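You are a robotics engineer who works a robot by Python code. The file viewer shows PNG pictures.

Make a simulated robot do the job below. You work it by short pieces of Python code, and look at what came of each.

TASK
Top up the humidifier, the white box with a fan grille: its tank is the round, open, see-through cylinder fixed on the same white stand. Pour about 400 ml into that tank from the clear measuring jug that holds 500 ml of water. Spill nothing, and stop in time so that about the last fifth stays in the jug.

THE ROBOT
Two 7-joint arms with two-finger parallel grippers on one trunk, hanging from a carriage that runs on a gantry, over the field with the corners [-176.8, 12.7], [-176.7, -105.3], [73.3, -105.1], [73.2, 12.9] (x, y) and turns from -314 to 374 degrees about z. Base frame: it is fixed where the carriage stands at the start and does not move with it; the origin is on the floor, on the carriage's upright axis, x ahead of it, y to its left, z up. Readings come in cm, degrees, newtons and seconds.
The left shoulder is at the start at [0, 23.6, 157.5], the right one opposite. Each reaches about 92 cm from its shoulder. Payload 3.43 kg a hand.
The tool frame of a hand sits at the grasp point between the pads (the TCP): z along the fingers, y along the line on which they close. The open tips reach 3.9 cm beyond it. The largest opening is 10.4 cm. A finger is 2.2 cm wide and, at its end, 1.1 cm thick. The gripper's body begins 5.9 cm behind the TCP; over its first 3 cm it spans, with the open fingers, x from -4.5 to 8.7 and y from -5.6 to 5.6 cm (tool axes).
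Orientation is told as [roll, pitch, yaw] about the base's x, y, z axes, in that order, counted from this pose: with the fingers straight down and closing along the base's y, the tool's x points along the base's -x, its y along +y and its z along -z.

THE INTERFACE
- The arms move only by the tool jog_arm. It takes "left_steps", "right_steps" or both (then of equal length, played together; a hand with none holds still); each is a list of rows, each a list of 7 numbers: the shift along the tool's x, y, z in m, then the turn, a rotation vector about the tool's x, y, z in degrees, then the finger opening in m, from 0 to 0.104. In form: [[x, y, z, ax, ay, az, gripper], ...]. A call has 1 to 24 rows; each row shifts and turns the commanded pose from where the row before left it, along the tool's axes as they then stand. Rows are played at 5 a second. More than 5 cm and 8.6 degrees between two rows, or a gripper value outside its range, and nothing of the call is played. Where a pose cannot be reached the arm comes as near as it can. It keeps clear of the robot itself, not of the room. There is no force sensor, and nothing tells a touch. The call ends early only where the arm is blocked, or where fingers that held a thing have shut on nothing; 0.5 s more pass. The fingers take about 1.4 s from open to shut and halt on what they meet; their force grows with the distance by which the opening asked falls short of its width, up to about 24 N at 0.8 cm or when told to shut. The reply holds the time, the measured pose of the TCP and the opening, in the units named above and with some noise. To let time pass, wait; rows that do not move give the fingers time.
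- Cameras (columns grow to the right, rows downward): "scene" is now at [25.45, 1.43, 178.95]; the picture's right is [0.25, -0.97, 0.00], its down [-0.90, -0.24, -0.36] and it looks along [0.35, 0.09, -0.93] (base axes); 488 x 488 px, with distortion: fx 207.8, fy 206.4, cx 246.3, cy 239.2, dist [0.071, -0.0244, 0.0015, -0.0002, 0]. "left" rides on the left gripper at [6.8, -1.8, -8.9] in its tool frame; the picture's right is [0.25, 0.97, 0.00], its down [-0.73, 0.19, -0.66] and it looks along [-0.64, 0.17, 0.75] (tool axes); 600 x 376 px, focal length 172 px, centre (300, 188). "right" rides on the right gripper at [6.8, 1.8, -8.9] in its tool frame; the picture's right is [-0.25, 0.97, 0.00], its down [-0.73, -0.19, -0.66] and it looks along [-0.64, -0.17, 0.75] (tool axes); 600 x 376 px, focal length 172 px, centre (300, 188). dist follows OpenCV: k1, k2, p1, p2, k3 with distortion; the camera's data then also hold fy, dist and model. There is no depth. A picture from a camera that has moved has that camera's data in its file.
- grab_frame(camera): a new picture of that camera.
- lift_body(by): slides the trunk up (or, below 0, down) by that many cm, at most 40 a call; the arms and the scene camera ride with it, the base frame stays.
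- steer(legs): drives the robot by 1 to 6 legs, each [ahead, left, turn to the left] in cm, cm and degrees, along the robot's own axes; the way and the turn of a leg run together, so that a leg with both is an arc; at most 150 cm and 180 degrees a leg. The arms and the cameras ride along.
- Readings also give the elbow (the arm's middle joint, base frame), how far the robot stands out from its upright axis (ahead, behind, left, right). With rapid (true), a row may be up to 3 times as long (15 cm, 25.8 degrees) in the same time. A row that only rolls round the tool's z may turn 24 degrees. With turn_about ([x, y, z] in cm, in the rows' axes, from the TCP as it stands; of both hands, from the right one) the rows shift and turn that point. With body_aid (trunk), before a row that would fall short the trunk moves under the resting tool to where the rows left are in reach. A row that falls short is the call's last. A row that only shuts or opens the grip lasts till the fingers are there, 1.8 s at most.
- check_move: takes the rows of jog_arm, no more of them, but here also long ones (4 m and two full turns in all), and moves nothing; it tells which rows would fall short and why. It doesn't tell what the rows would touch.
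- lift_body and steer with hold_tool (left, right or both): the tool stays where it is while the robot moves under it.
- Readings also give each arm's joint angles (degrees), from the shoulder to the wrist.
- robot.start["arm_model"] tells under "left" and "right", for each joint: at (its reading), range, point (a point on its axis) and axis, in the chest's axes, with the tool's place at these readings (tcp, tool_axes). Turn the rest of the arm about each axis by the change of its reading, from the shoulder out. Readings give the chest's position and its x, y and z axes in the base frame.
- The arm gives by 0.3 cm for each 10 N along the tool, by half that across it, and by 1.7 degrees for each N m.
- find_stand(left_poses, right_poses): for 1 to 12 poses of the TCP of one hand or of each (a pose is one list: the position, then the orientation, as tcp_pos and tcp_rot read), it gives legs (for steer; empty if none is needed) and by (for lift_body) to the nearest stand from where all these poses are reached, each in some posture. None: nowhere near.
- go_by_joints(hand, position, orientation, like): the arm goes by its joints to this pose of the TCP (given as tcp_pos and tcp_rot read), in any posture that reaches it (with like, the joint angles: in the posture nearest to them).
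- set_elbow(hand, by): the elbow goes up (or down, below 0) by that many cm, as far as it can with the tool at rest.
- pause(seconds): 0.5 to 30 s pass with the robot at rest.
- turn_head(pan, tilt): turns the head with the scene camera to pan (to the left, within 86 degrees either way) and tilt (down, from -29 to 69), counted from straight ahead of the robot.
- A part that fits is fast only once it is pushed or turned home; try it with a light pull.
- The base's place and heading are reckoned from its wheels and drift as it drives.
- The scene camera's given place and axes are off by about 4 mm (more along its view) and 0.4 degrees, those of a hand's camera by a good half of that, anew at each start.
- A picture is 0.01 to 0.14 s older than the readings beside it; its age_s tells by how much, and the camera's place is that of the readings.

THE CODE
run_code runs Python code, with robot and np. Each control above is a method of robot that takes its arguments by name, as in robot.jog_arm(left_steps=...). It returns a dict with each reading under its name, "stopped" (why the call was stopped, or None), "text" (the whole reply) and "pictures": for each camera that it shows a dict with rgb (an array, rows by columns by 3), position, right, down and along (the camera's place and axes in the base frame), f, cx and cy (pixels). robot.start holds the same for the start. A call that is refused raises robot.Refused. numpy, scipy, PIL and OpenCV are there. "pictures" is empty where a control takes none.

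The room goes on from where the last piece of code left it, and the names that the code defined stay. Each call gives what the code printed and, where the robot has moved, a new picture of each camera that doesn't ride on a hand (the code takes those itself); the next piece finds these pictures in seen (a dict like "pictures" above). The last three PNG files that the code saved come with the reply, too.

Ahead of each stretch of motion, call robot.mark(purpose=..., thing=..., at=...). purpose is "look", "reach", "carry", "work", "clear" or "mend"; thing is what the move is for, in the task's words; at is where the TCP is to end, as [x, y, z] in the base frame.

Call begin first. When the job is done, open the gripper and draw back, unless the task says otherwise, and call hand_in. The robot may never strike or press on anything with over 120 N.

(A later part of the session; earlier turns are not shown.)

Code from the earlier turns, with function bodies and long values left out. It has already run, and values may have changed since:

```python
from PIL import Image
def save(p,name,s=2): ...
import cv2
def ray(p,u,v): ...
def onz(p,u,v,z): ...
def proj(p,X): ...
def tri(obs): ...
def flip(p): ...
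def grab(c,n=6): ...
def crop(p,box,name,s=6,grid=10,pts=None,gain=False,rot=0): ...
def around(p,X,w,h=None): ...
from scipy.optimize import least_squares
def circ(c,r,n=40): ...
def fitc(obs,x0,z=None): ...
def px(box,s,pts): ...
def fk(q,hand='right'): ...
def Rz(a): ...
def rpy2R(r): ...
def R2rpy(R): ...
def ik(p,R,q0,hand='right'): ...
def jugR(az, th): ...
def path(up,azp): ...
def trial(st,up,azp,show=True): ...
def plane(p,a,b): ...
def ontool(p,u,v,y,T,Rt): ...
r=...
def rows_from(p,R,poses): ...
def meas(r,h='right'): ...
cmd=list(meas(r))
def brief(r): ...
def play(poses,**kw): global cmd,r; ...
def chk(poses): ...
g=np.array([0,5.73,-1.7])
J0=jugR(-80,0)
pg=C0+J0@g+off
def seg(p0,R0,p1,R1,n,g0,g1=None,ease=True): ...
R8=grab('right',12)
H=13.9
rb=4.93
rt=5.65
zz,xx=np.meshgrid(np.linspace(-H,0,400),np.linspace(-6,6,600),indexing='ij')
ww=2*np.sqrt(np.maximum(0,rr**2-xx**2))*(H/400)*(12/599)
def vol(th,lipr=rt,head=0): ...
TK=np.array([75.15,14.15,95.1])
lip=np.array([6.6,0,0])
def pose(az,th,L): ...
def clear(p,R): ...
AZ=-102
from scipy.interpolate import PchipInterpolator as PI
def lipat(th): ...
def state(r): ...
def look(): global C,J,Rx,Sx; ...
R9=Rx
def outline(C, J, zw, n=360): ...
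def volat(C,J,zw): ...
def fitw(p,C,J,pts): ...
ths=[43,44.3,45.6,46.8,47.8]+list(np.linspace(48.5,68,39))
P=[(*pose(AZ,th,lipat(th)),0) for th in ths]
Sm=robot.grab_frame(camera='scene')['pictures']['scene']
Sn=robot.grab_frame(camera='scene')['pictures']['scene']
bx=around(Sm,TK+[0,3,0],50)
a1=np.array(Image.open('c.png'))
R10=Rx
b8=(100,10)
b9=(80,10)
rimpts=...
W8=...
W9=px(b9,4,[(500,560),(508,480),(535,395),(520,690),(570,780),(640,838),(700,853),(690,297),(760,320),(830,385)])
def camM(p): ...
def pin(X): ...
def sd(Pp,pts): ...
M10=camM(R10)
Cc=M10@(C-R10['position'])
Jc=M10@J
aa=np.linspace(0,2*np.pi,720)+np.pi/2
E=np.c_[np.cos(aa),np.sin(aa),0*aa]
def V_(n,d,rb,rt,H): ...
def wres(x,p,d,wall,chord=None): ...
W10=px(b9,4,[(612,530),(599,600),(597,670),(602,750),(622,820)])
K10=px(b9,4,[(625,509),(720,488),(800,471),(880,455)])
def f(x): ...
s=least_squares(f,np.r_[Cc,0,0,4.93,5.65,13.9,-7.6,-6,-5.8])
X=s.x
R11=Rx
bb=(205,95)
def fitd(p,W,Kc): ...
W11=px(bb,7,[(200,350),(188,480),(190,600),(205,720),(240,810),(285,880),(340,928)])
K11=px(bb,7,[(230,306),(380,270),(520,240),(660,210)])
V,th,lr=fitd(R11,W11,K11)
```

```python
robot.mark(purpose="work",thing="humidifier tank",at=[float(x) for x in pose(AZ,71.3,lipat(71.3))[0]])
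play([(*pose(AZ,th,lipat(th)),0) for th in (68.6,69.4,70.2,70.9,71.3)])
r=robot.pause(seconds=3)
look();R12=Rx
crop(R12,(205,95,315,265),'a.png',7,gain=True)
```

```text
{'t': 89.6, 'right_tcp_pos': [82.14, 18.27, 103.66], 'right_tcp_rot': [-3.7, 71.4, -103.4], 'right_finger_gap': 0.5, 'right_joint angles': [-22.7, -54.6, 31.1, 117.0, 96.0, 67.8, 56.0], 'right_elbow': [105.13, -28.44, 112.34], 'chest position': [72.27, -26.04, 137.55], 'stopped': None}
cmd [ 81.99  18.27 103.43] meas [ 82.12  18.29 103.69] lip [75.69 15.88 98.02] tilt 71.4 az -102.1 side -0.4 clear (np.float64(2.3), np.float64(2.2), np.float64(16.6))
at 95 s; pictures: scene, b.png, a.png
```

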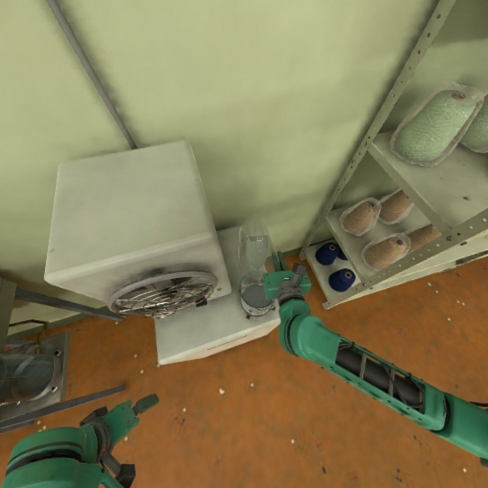

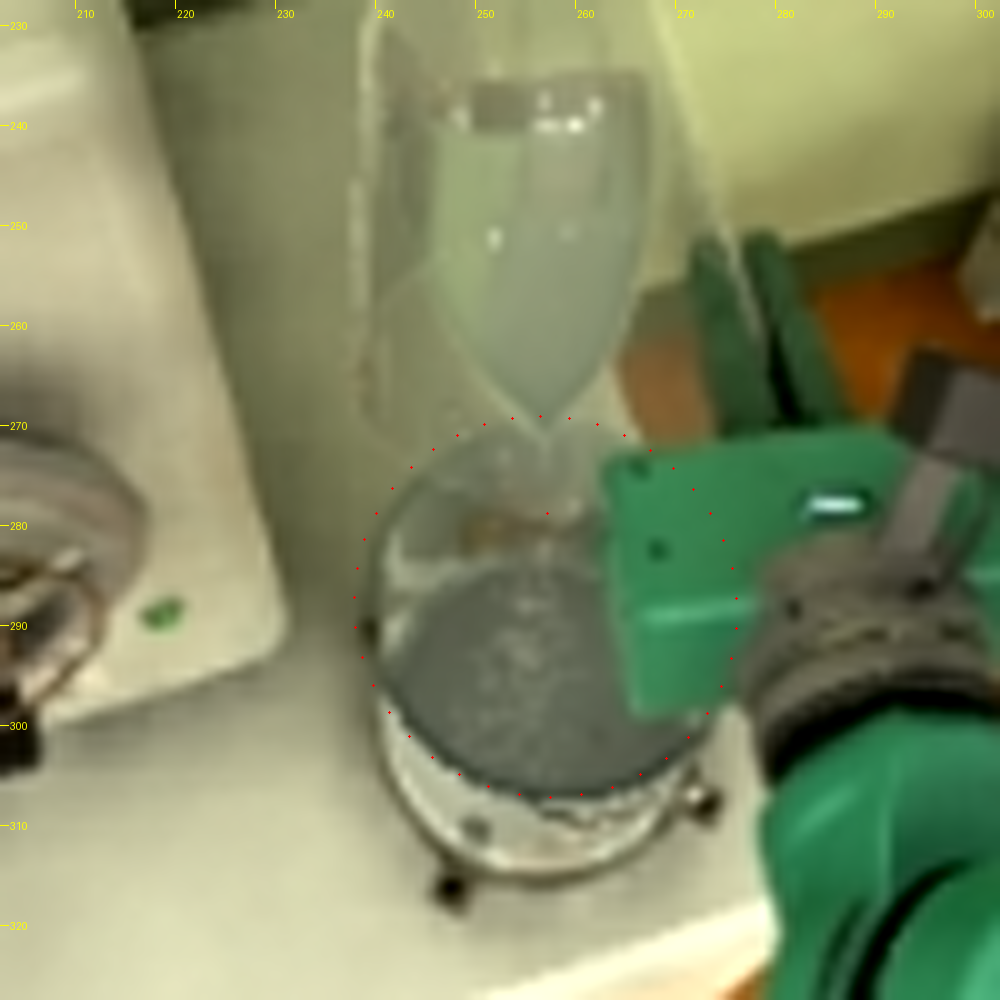

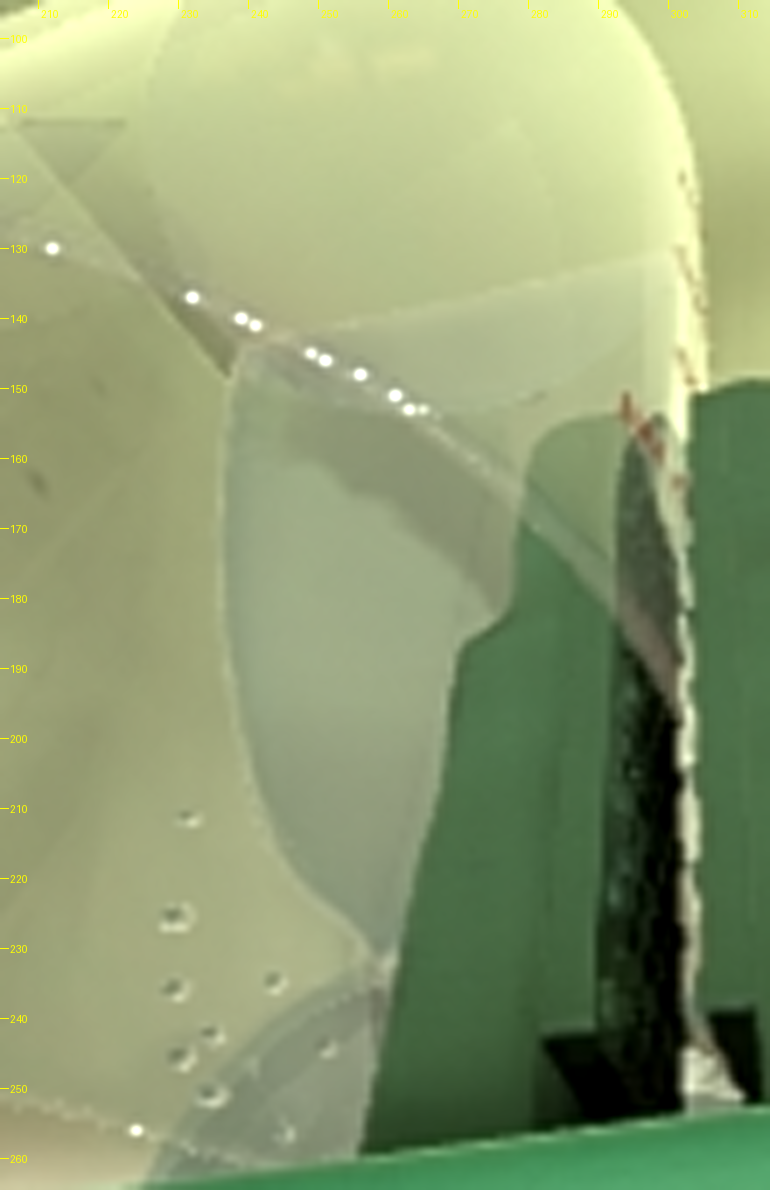

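```python
W12=px(bb,7,[(232,380),(222,480),(224,600),(236,720),(262,820),(300,888)]);K12=px(bb,7,[(300,331),(420,304),(540,277),(660,250)])
V,th,lr=fitd(R12,W12,K12);fitd(R12,W12,None);fitd(R12,[],K12)
if V<115:
    robot.mark(purpose="work",thing="clear measuring jug",at=[float(x) for x in pose(AZ,44,lipat(44))[0]])
    ths=[71.3+(44-71.3)*(s*s*(3-2*s)) for s in np.linspace(0,1,10)[1:]]
    play([(*pose(AZ,th,lipat(th)),0) for th in ths])
    look();R13=Rx
    crop(R13,(205,75,315,215),'a.png',8,gain=True)
```

```text
V 107 tilt 70.9 lipr 6.52 [ 1.25  1.01  1.18  0.71  0.1  -0.32  1.42  1.21  1.    0.79]
V 105 tilt 70.9 lipr 6.55 [ 1.1   0.82  0.94  0.39 -0.34 -0.91]
V 119 tilt 70.9 lipr 6.38 [ 0.36  0.12 -0.11 -0.34]
{'t': 97.0, 'right_tcp_pos': [82.63, 21.19, 103.17], 'right_tcp_rot': [-2.8, 43.9, -102.3], 'right_finger_gap': 0.5, 'right_joint angles': [-7.6, -50.0, 45.4, 112.1, 128.5, 85.7, 16.1], 'right_elbow': [98.88, -25.68, 110.71], 'chest position': [72.27, -26.04, 137.55], 'stopped': None}
cmd [ 82.59  21.13 102.94] meas [ 82.63  21.19 103.17] lip [75.77 16.59 99.84] tilt 43.9 az -101.9 side -0.2 clear (np.float64(1.7), np.float64(2.7), np.float64(12.3))
at 97 s; pictures: scene, b.png, a.png
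```

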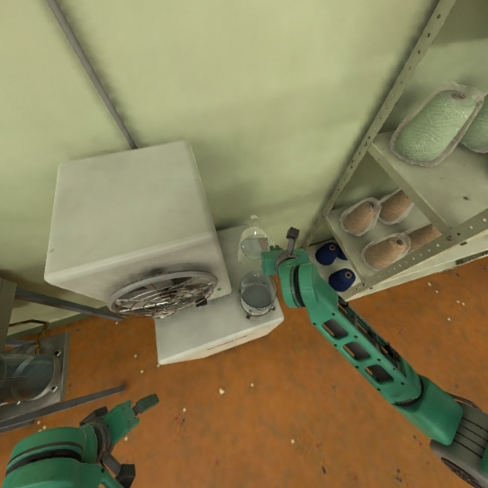

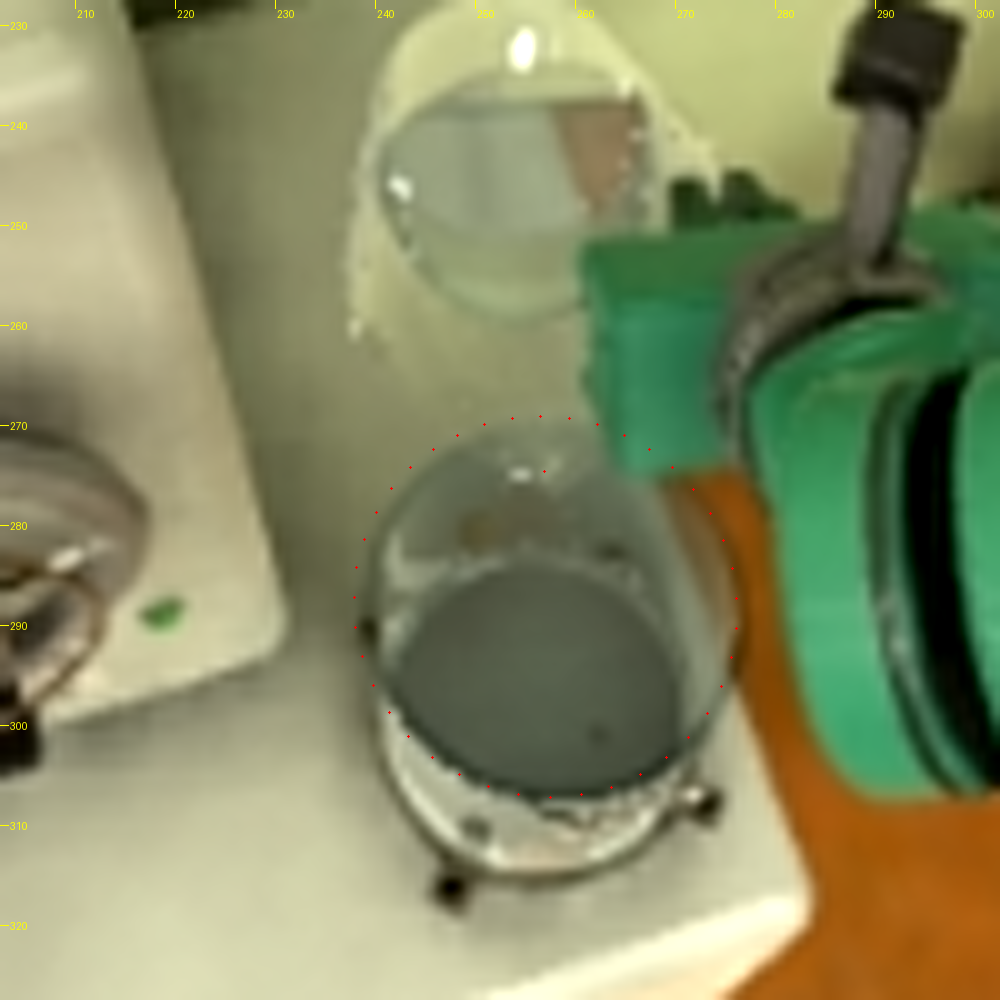

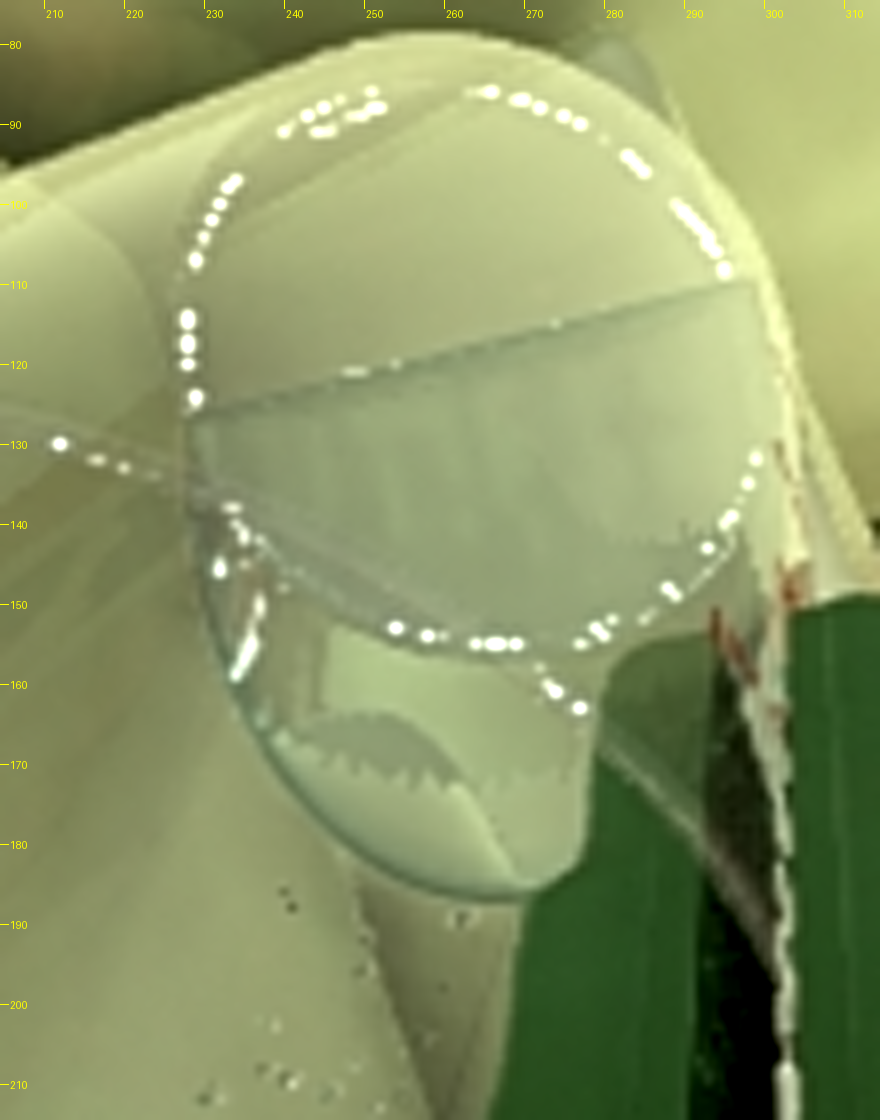

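```python
b13=(205,75)
W13=px(b13,8,[(184,470),(192,580),(222,690),(275,790),(350,862),(440,900),(510,905)]);K13=px(b13,8,[(240,402),(450,350),(600,313),(720,283)])
fitd(R13,W13,K13);fitd(R13,W13,None);fitd(R13,[],K13)
def f2(x):
    c=x[:3];Jq=Jc@cv2.Rodrigues(np.radians([x[3],x[4],0]))[0]
    e=sd(pin(5.93*E@Jq.T+c),rimpts)
    e8,V8,_=wres(x,R8,x[8],W8);e9,V9,_=wres(x,R9,x[9],W9);e12,V12,_=wres(x,R12,x[10],W12,K12);e13,V13,_=wres(x,R13,x[11],W13,K13)
    f2.V=(V8,V9,V12,V13)
    return np.r_[e,e8,e9,e12,e13,(V8-500)/15,(V9-V8)/5,(V12-V13)/5,(c-Cc)/.4,x[3:5]/1.5,(x[5]-4.93)/.3,(x[6]-5.65)/.15,(x[7]-13.9)/.5]
s=least_squares(f2,np.r_[X[:10],-6.15,-10.3]);f2(s.x);print(s.x,np.array(f2.V),np.sqrt(np.mean(s.fun**2)))
```

```text
V 121 tilt 43.3 lipr 14.09 [1.81 1.23 0.67 0.11 0.18 0.46 0.3  0.87 0.62 0.43 0.33]
V 116 tilt 43.3 lipr 14.21 [ 1.45  0.79  0.17 -0.48 -0.48 -0.22 -0.34]
V 124 tilt 43.3 lipr 14.03 [ 0.34  0.07 -0.13 -0.25]
[-5.33  1.63 10.99  0.56 -0.53  4.88  5.65 14.3  -7.89 -6.04 -6.12 -9.73] [514.41 511.07 109.95 119.38] 0.6455843000474453
at 97 s; pictures: none, as the robot has not moved
```

```python
Lend=pg+[0.1,0,-0.1]+J0@(lip-g)
K=np.array([np.r_[AZ,44,lipat(44)],np.r_[-98,27,76.6,21,100.8],np.r_[-88,10,77.5,27.5,99.6],np.r_[-80,0,Lend+[0.2,-0.2,2.8]],np.r_[-80,0,Lend+[0,0,0.7]]])
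sp=PI([0,.3,.58,.9,1],K)
P=[]
for i in range(1,22):
    s=i/21;e=s*s*(3-2*s)*.8+.2*s*s;k=sp(e);P.append((*pose(k[0],k[1],k[2:]),0))
P+=[(*pose(-80,0,Lend+[0,0,z]),0) for z in (0.35,0.12,0)]
print(np.array([clear(*q[:2]) for q in P]).T)
robot.mark(purpose="carry",thing="clear measuring jug",at=[float(x) for x in P[-1][0]])
if 'every row' in chk(P): play(P)
R14=grab('right',10);S14=grab('scene',10)
crop(R14,(100,10,360,270),'a.png',4,gain=True,grid=20)
crop(S14,(200,190,310,335),'b.png',7,gain=True)
```

```text
[[ 1.5  1.6  1.9  2.2  2.5  3.   3.6  4.2  5.   5.9  7.   8.1  9.  10.1
  11.1 12.  12.5 12.8 12.9 13.  13.  13.  13.  13. ]
 [ 2.7  2.7  2.8  2.9  3.   3.1  3.2  3.3  3.3  3.4  3.3  3.2  3.   2.7
   2.5  2.3  2.2  2.1  2.1  2.   1.9  1.9  1.9  1.9]
 [12.  12.  11.9 11.8 11.6 11.3 11.  10.6 10.   9.3  8.5  7.8  7.2  6.3
   5.4  4.4  3.5  2.7  1.9  1.2  0.6  0.3  0.  -0.1]]
every row is in reach
{'t': 102.2, 'right_tcp_pos': [81.86, 40.97, 90.92], 'right_tcp_rot': [-2.9, 0.2, -80.3], 'right_finger_gap': 0.5, 'right_joint angles': [11.4, 22.6, 32.7, 33.9, 148.3, 108.1, -33.7], 'right_elbow': [89.99, 4.04, 116.39], 'chest position': [72.28, -26.03, 137.56], 'stopped': None}
at 102 s; pictures: scene, a.png, b.png
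```

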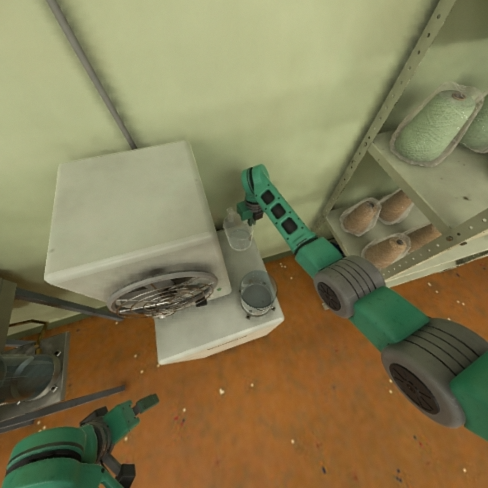

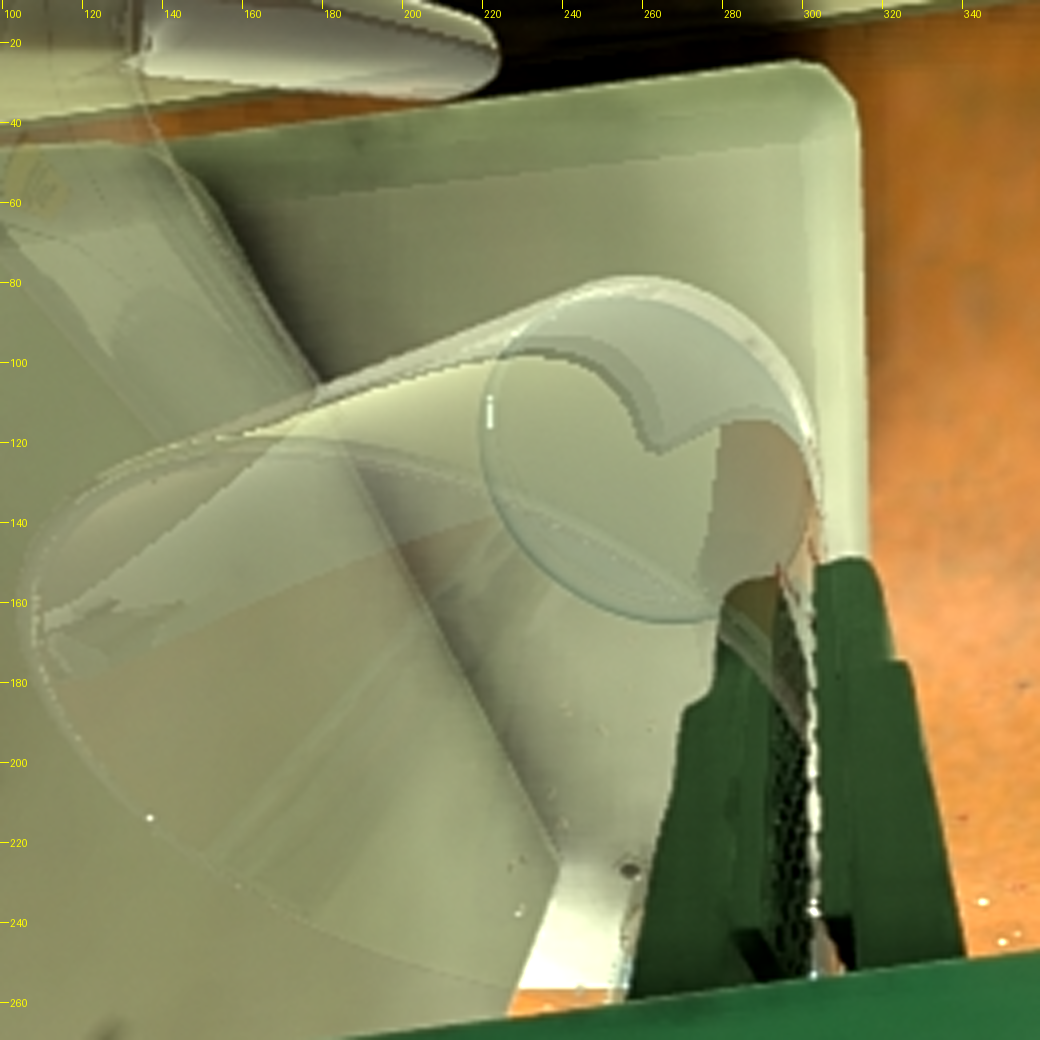

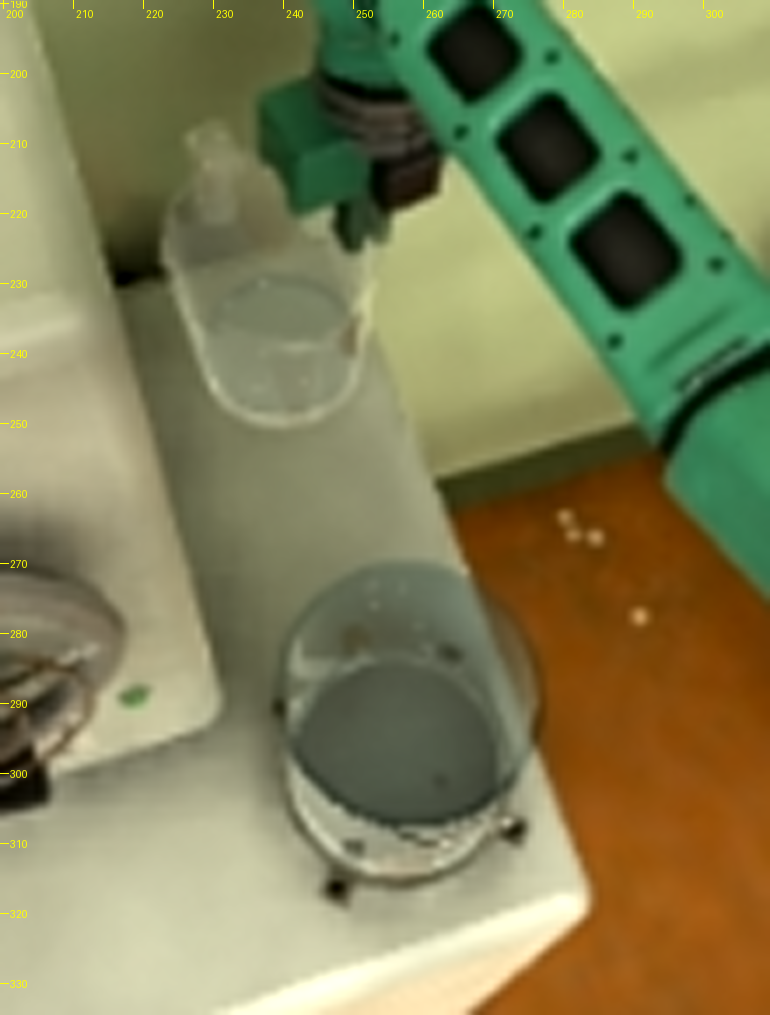

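```python
W14=px(b8,4,[(478,440),(492,375),(540,318),(620,295),(690,308),(750,345),(795,405),(492,515),(540,575),(610,615),(680,625)])
V,_,_=fitd(R14,W14,None)
if 75<V<130:
    robot.mark(purpose="clear",thing="clear measuring jug",at=[90,26,112])
    pc,Rc=cmd[0].copy(),cmd[1].copy()
    play([(pc,Rc,3.5),(pc,Rc,3.5)])
    if r['right_finger_gap']>3:
        K=np.array([pc,pc+[0.2,0,5],pc+[0.7,-0.3,10],[84.5,36,107],[90,26,112]]);sp=PI([0,.18,.36,.62,1],K)
        P=[]
        for i in range(1,15):
            s=i/14;e=s*s*(3-2*s);P.append((sp(e),Rc,float(np.interp(e,[.4,1],[3.5,10.4]))))
        if 'every row' in chk(P): play(P)
S15=grab('scene',12);R15=grab('right',12)
crop(S15,(190,190,320,360),'a.png',6,gain=True);save(R15,'b.png');crop(R15,around(R15,[75,14,86],65),'c.png',8,gain=True)
```

```text
V 101 tilt 0.9 lipr 1458.9 [ 0.61  1.21  0.64 -0.23 -1.06 -1.52 -1.29 -1.15 -0.93 -0.53 -0.29]
{'t': 104.2, 'right_tcp_pos': [82.0, 40.91, 90.71], 'right_tcp_rot': [-2.6, -0.1, -80.1], 'right_finger_gap': 3.48, 'right_joint angles': [11.3, 22.8, 32.5, 33.7, 148.1, 108.1, -33.7], 'right_elbow': [89.99, 4.04, 116.39], 'chest position': [72.27, -26.04, 137.55], 'stopped': None}
every row is in reach
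{'t': 107.4, 'right_tcp_pos': [90.2, 26.1, 112.1], 'right_tcp_rot': [-2.6, 0.1, -80.3], 'right_finger_gap': 10.21, 'right_joint angles': [18.4, -29.6, 92.1, 54.6, 111.5, 161.0, -76.1], 'right_elbow': [93.23, -8.89, 119.81], 'chest position': [72.17, -25.96, 137.98], 'stopped': None}
at 107 s; pictures: scene, a.png, b.png, c.png
```

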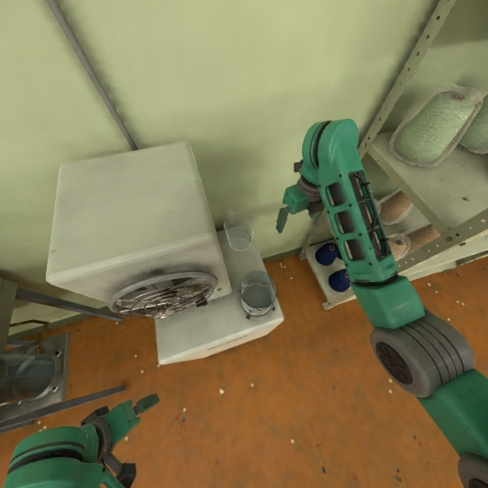

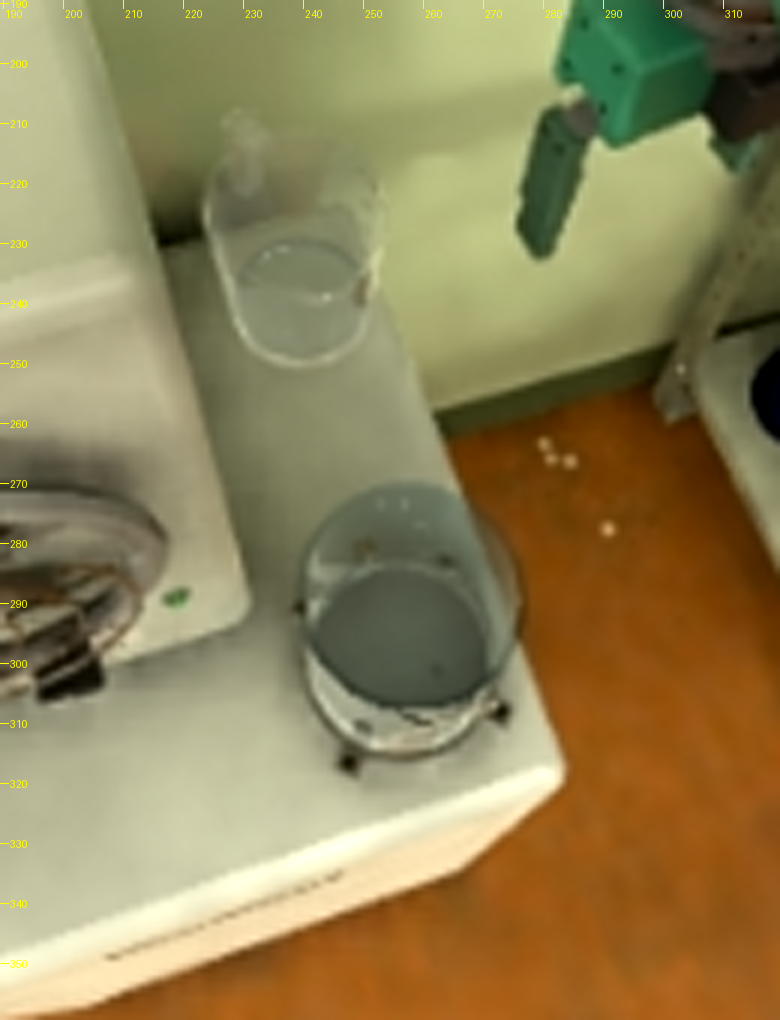

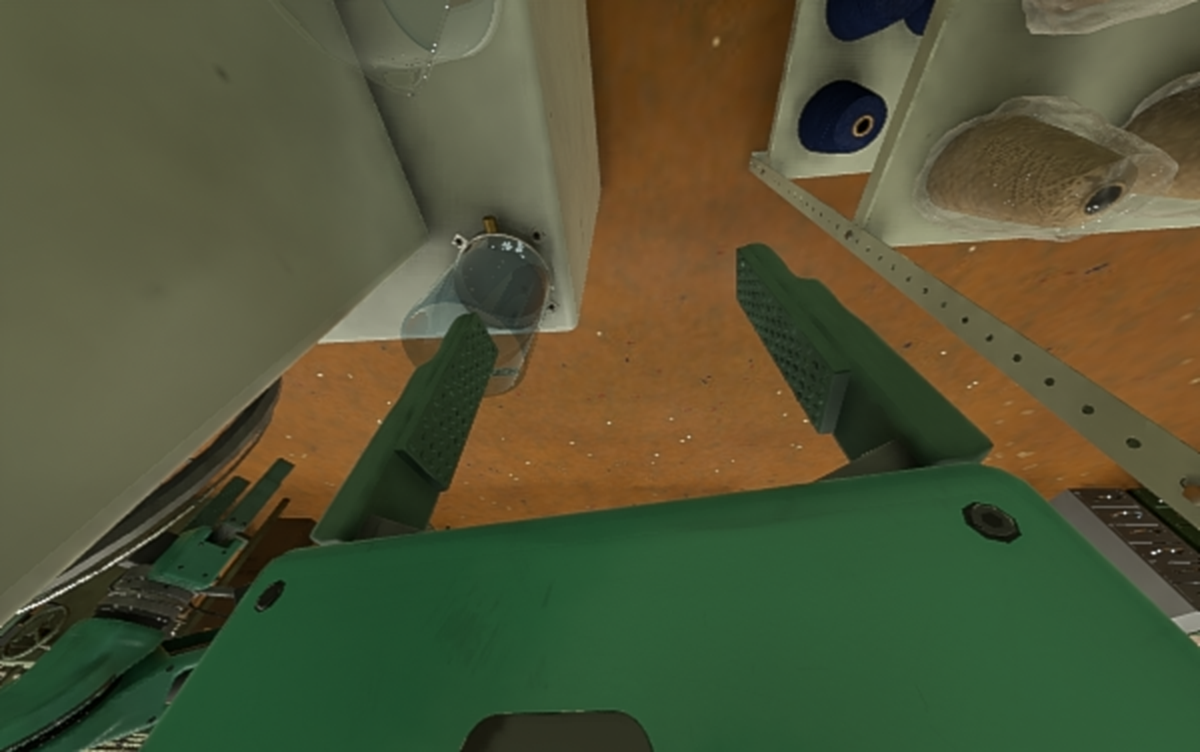

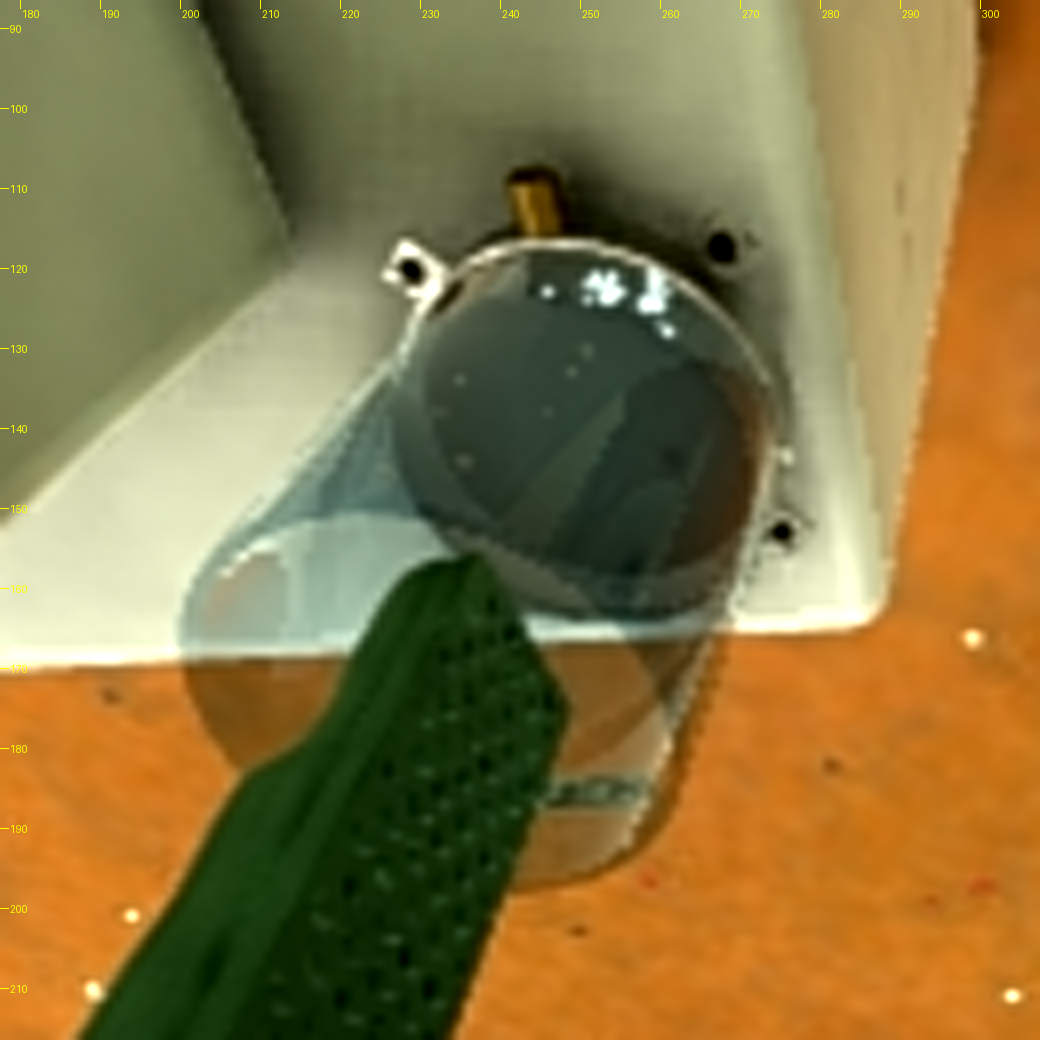

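Request:
hand_in()

```text
Handed in.
```

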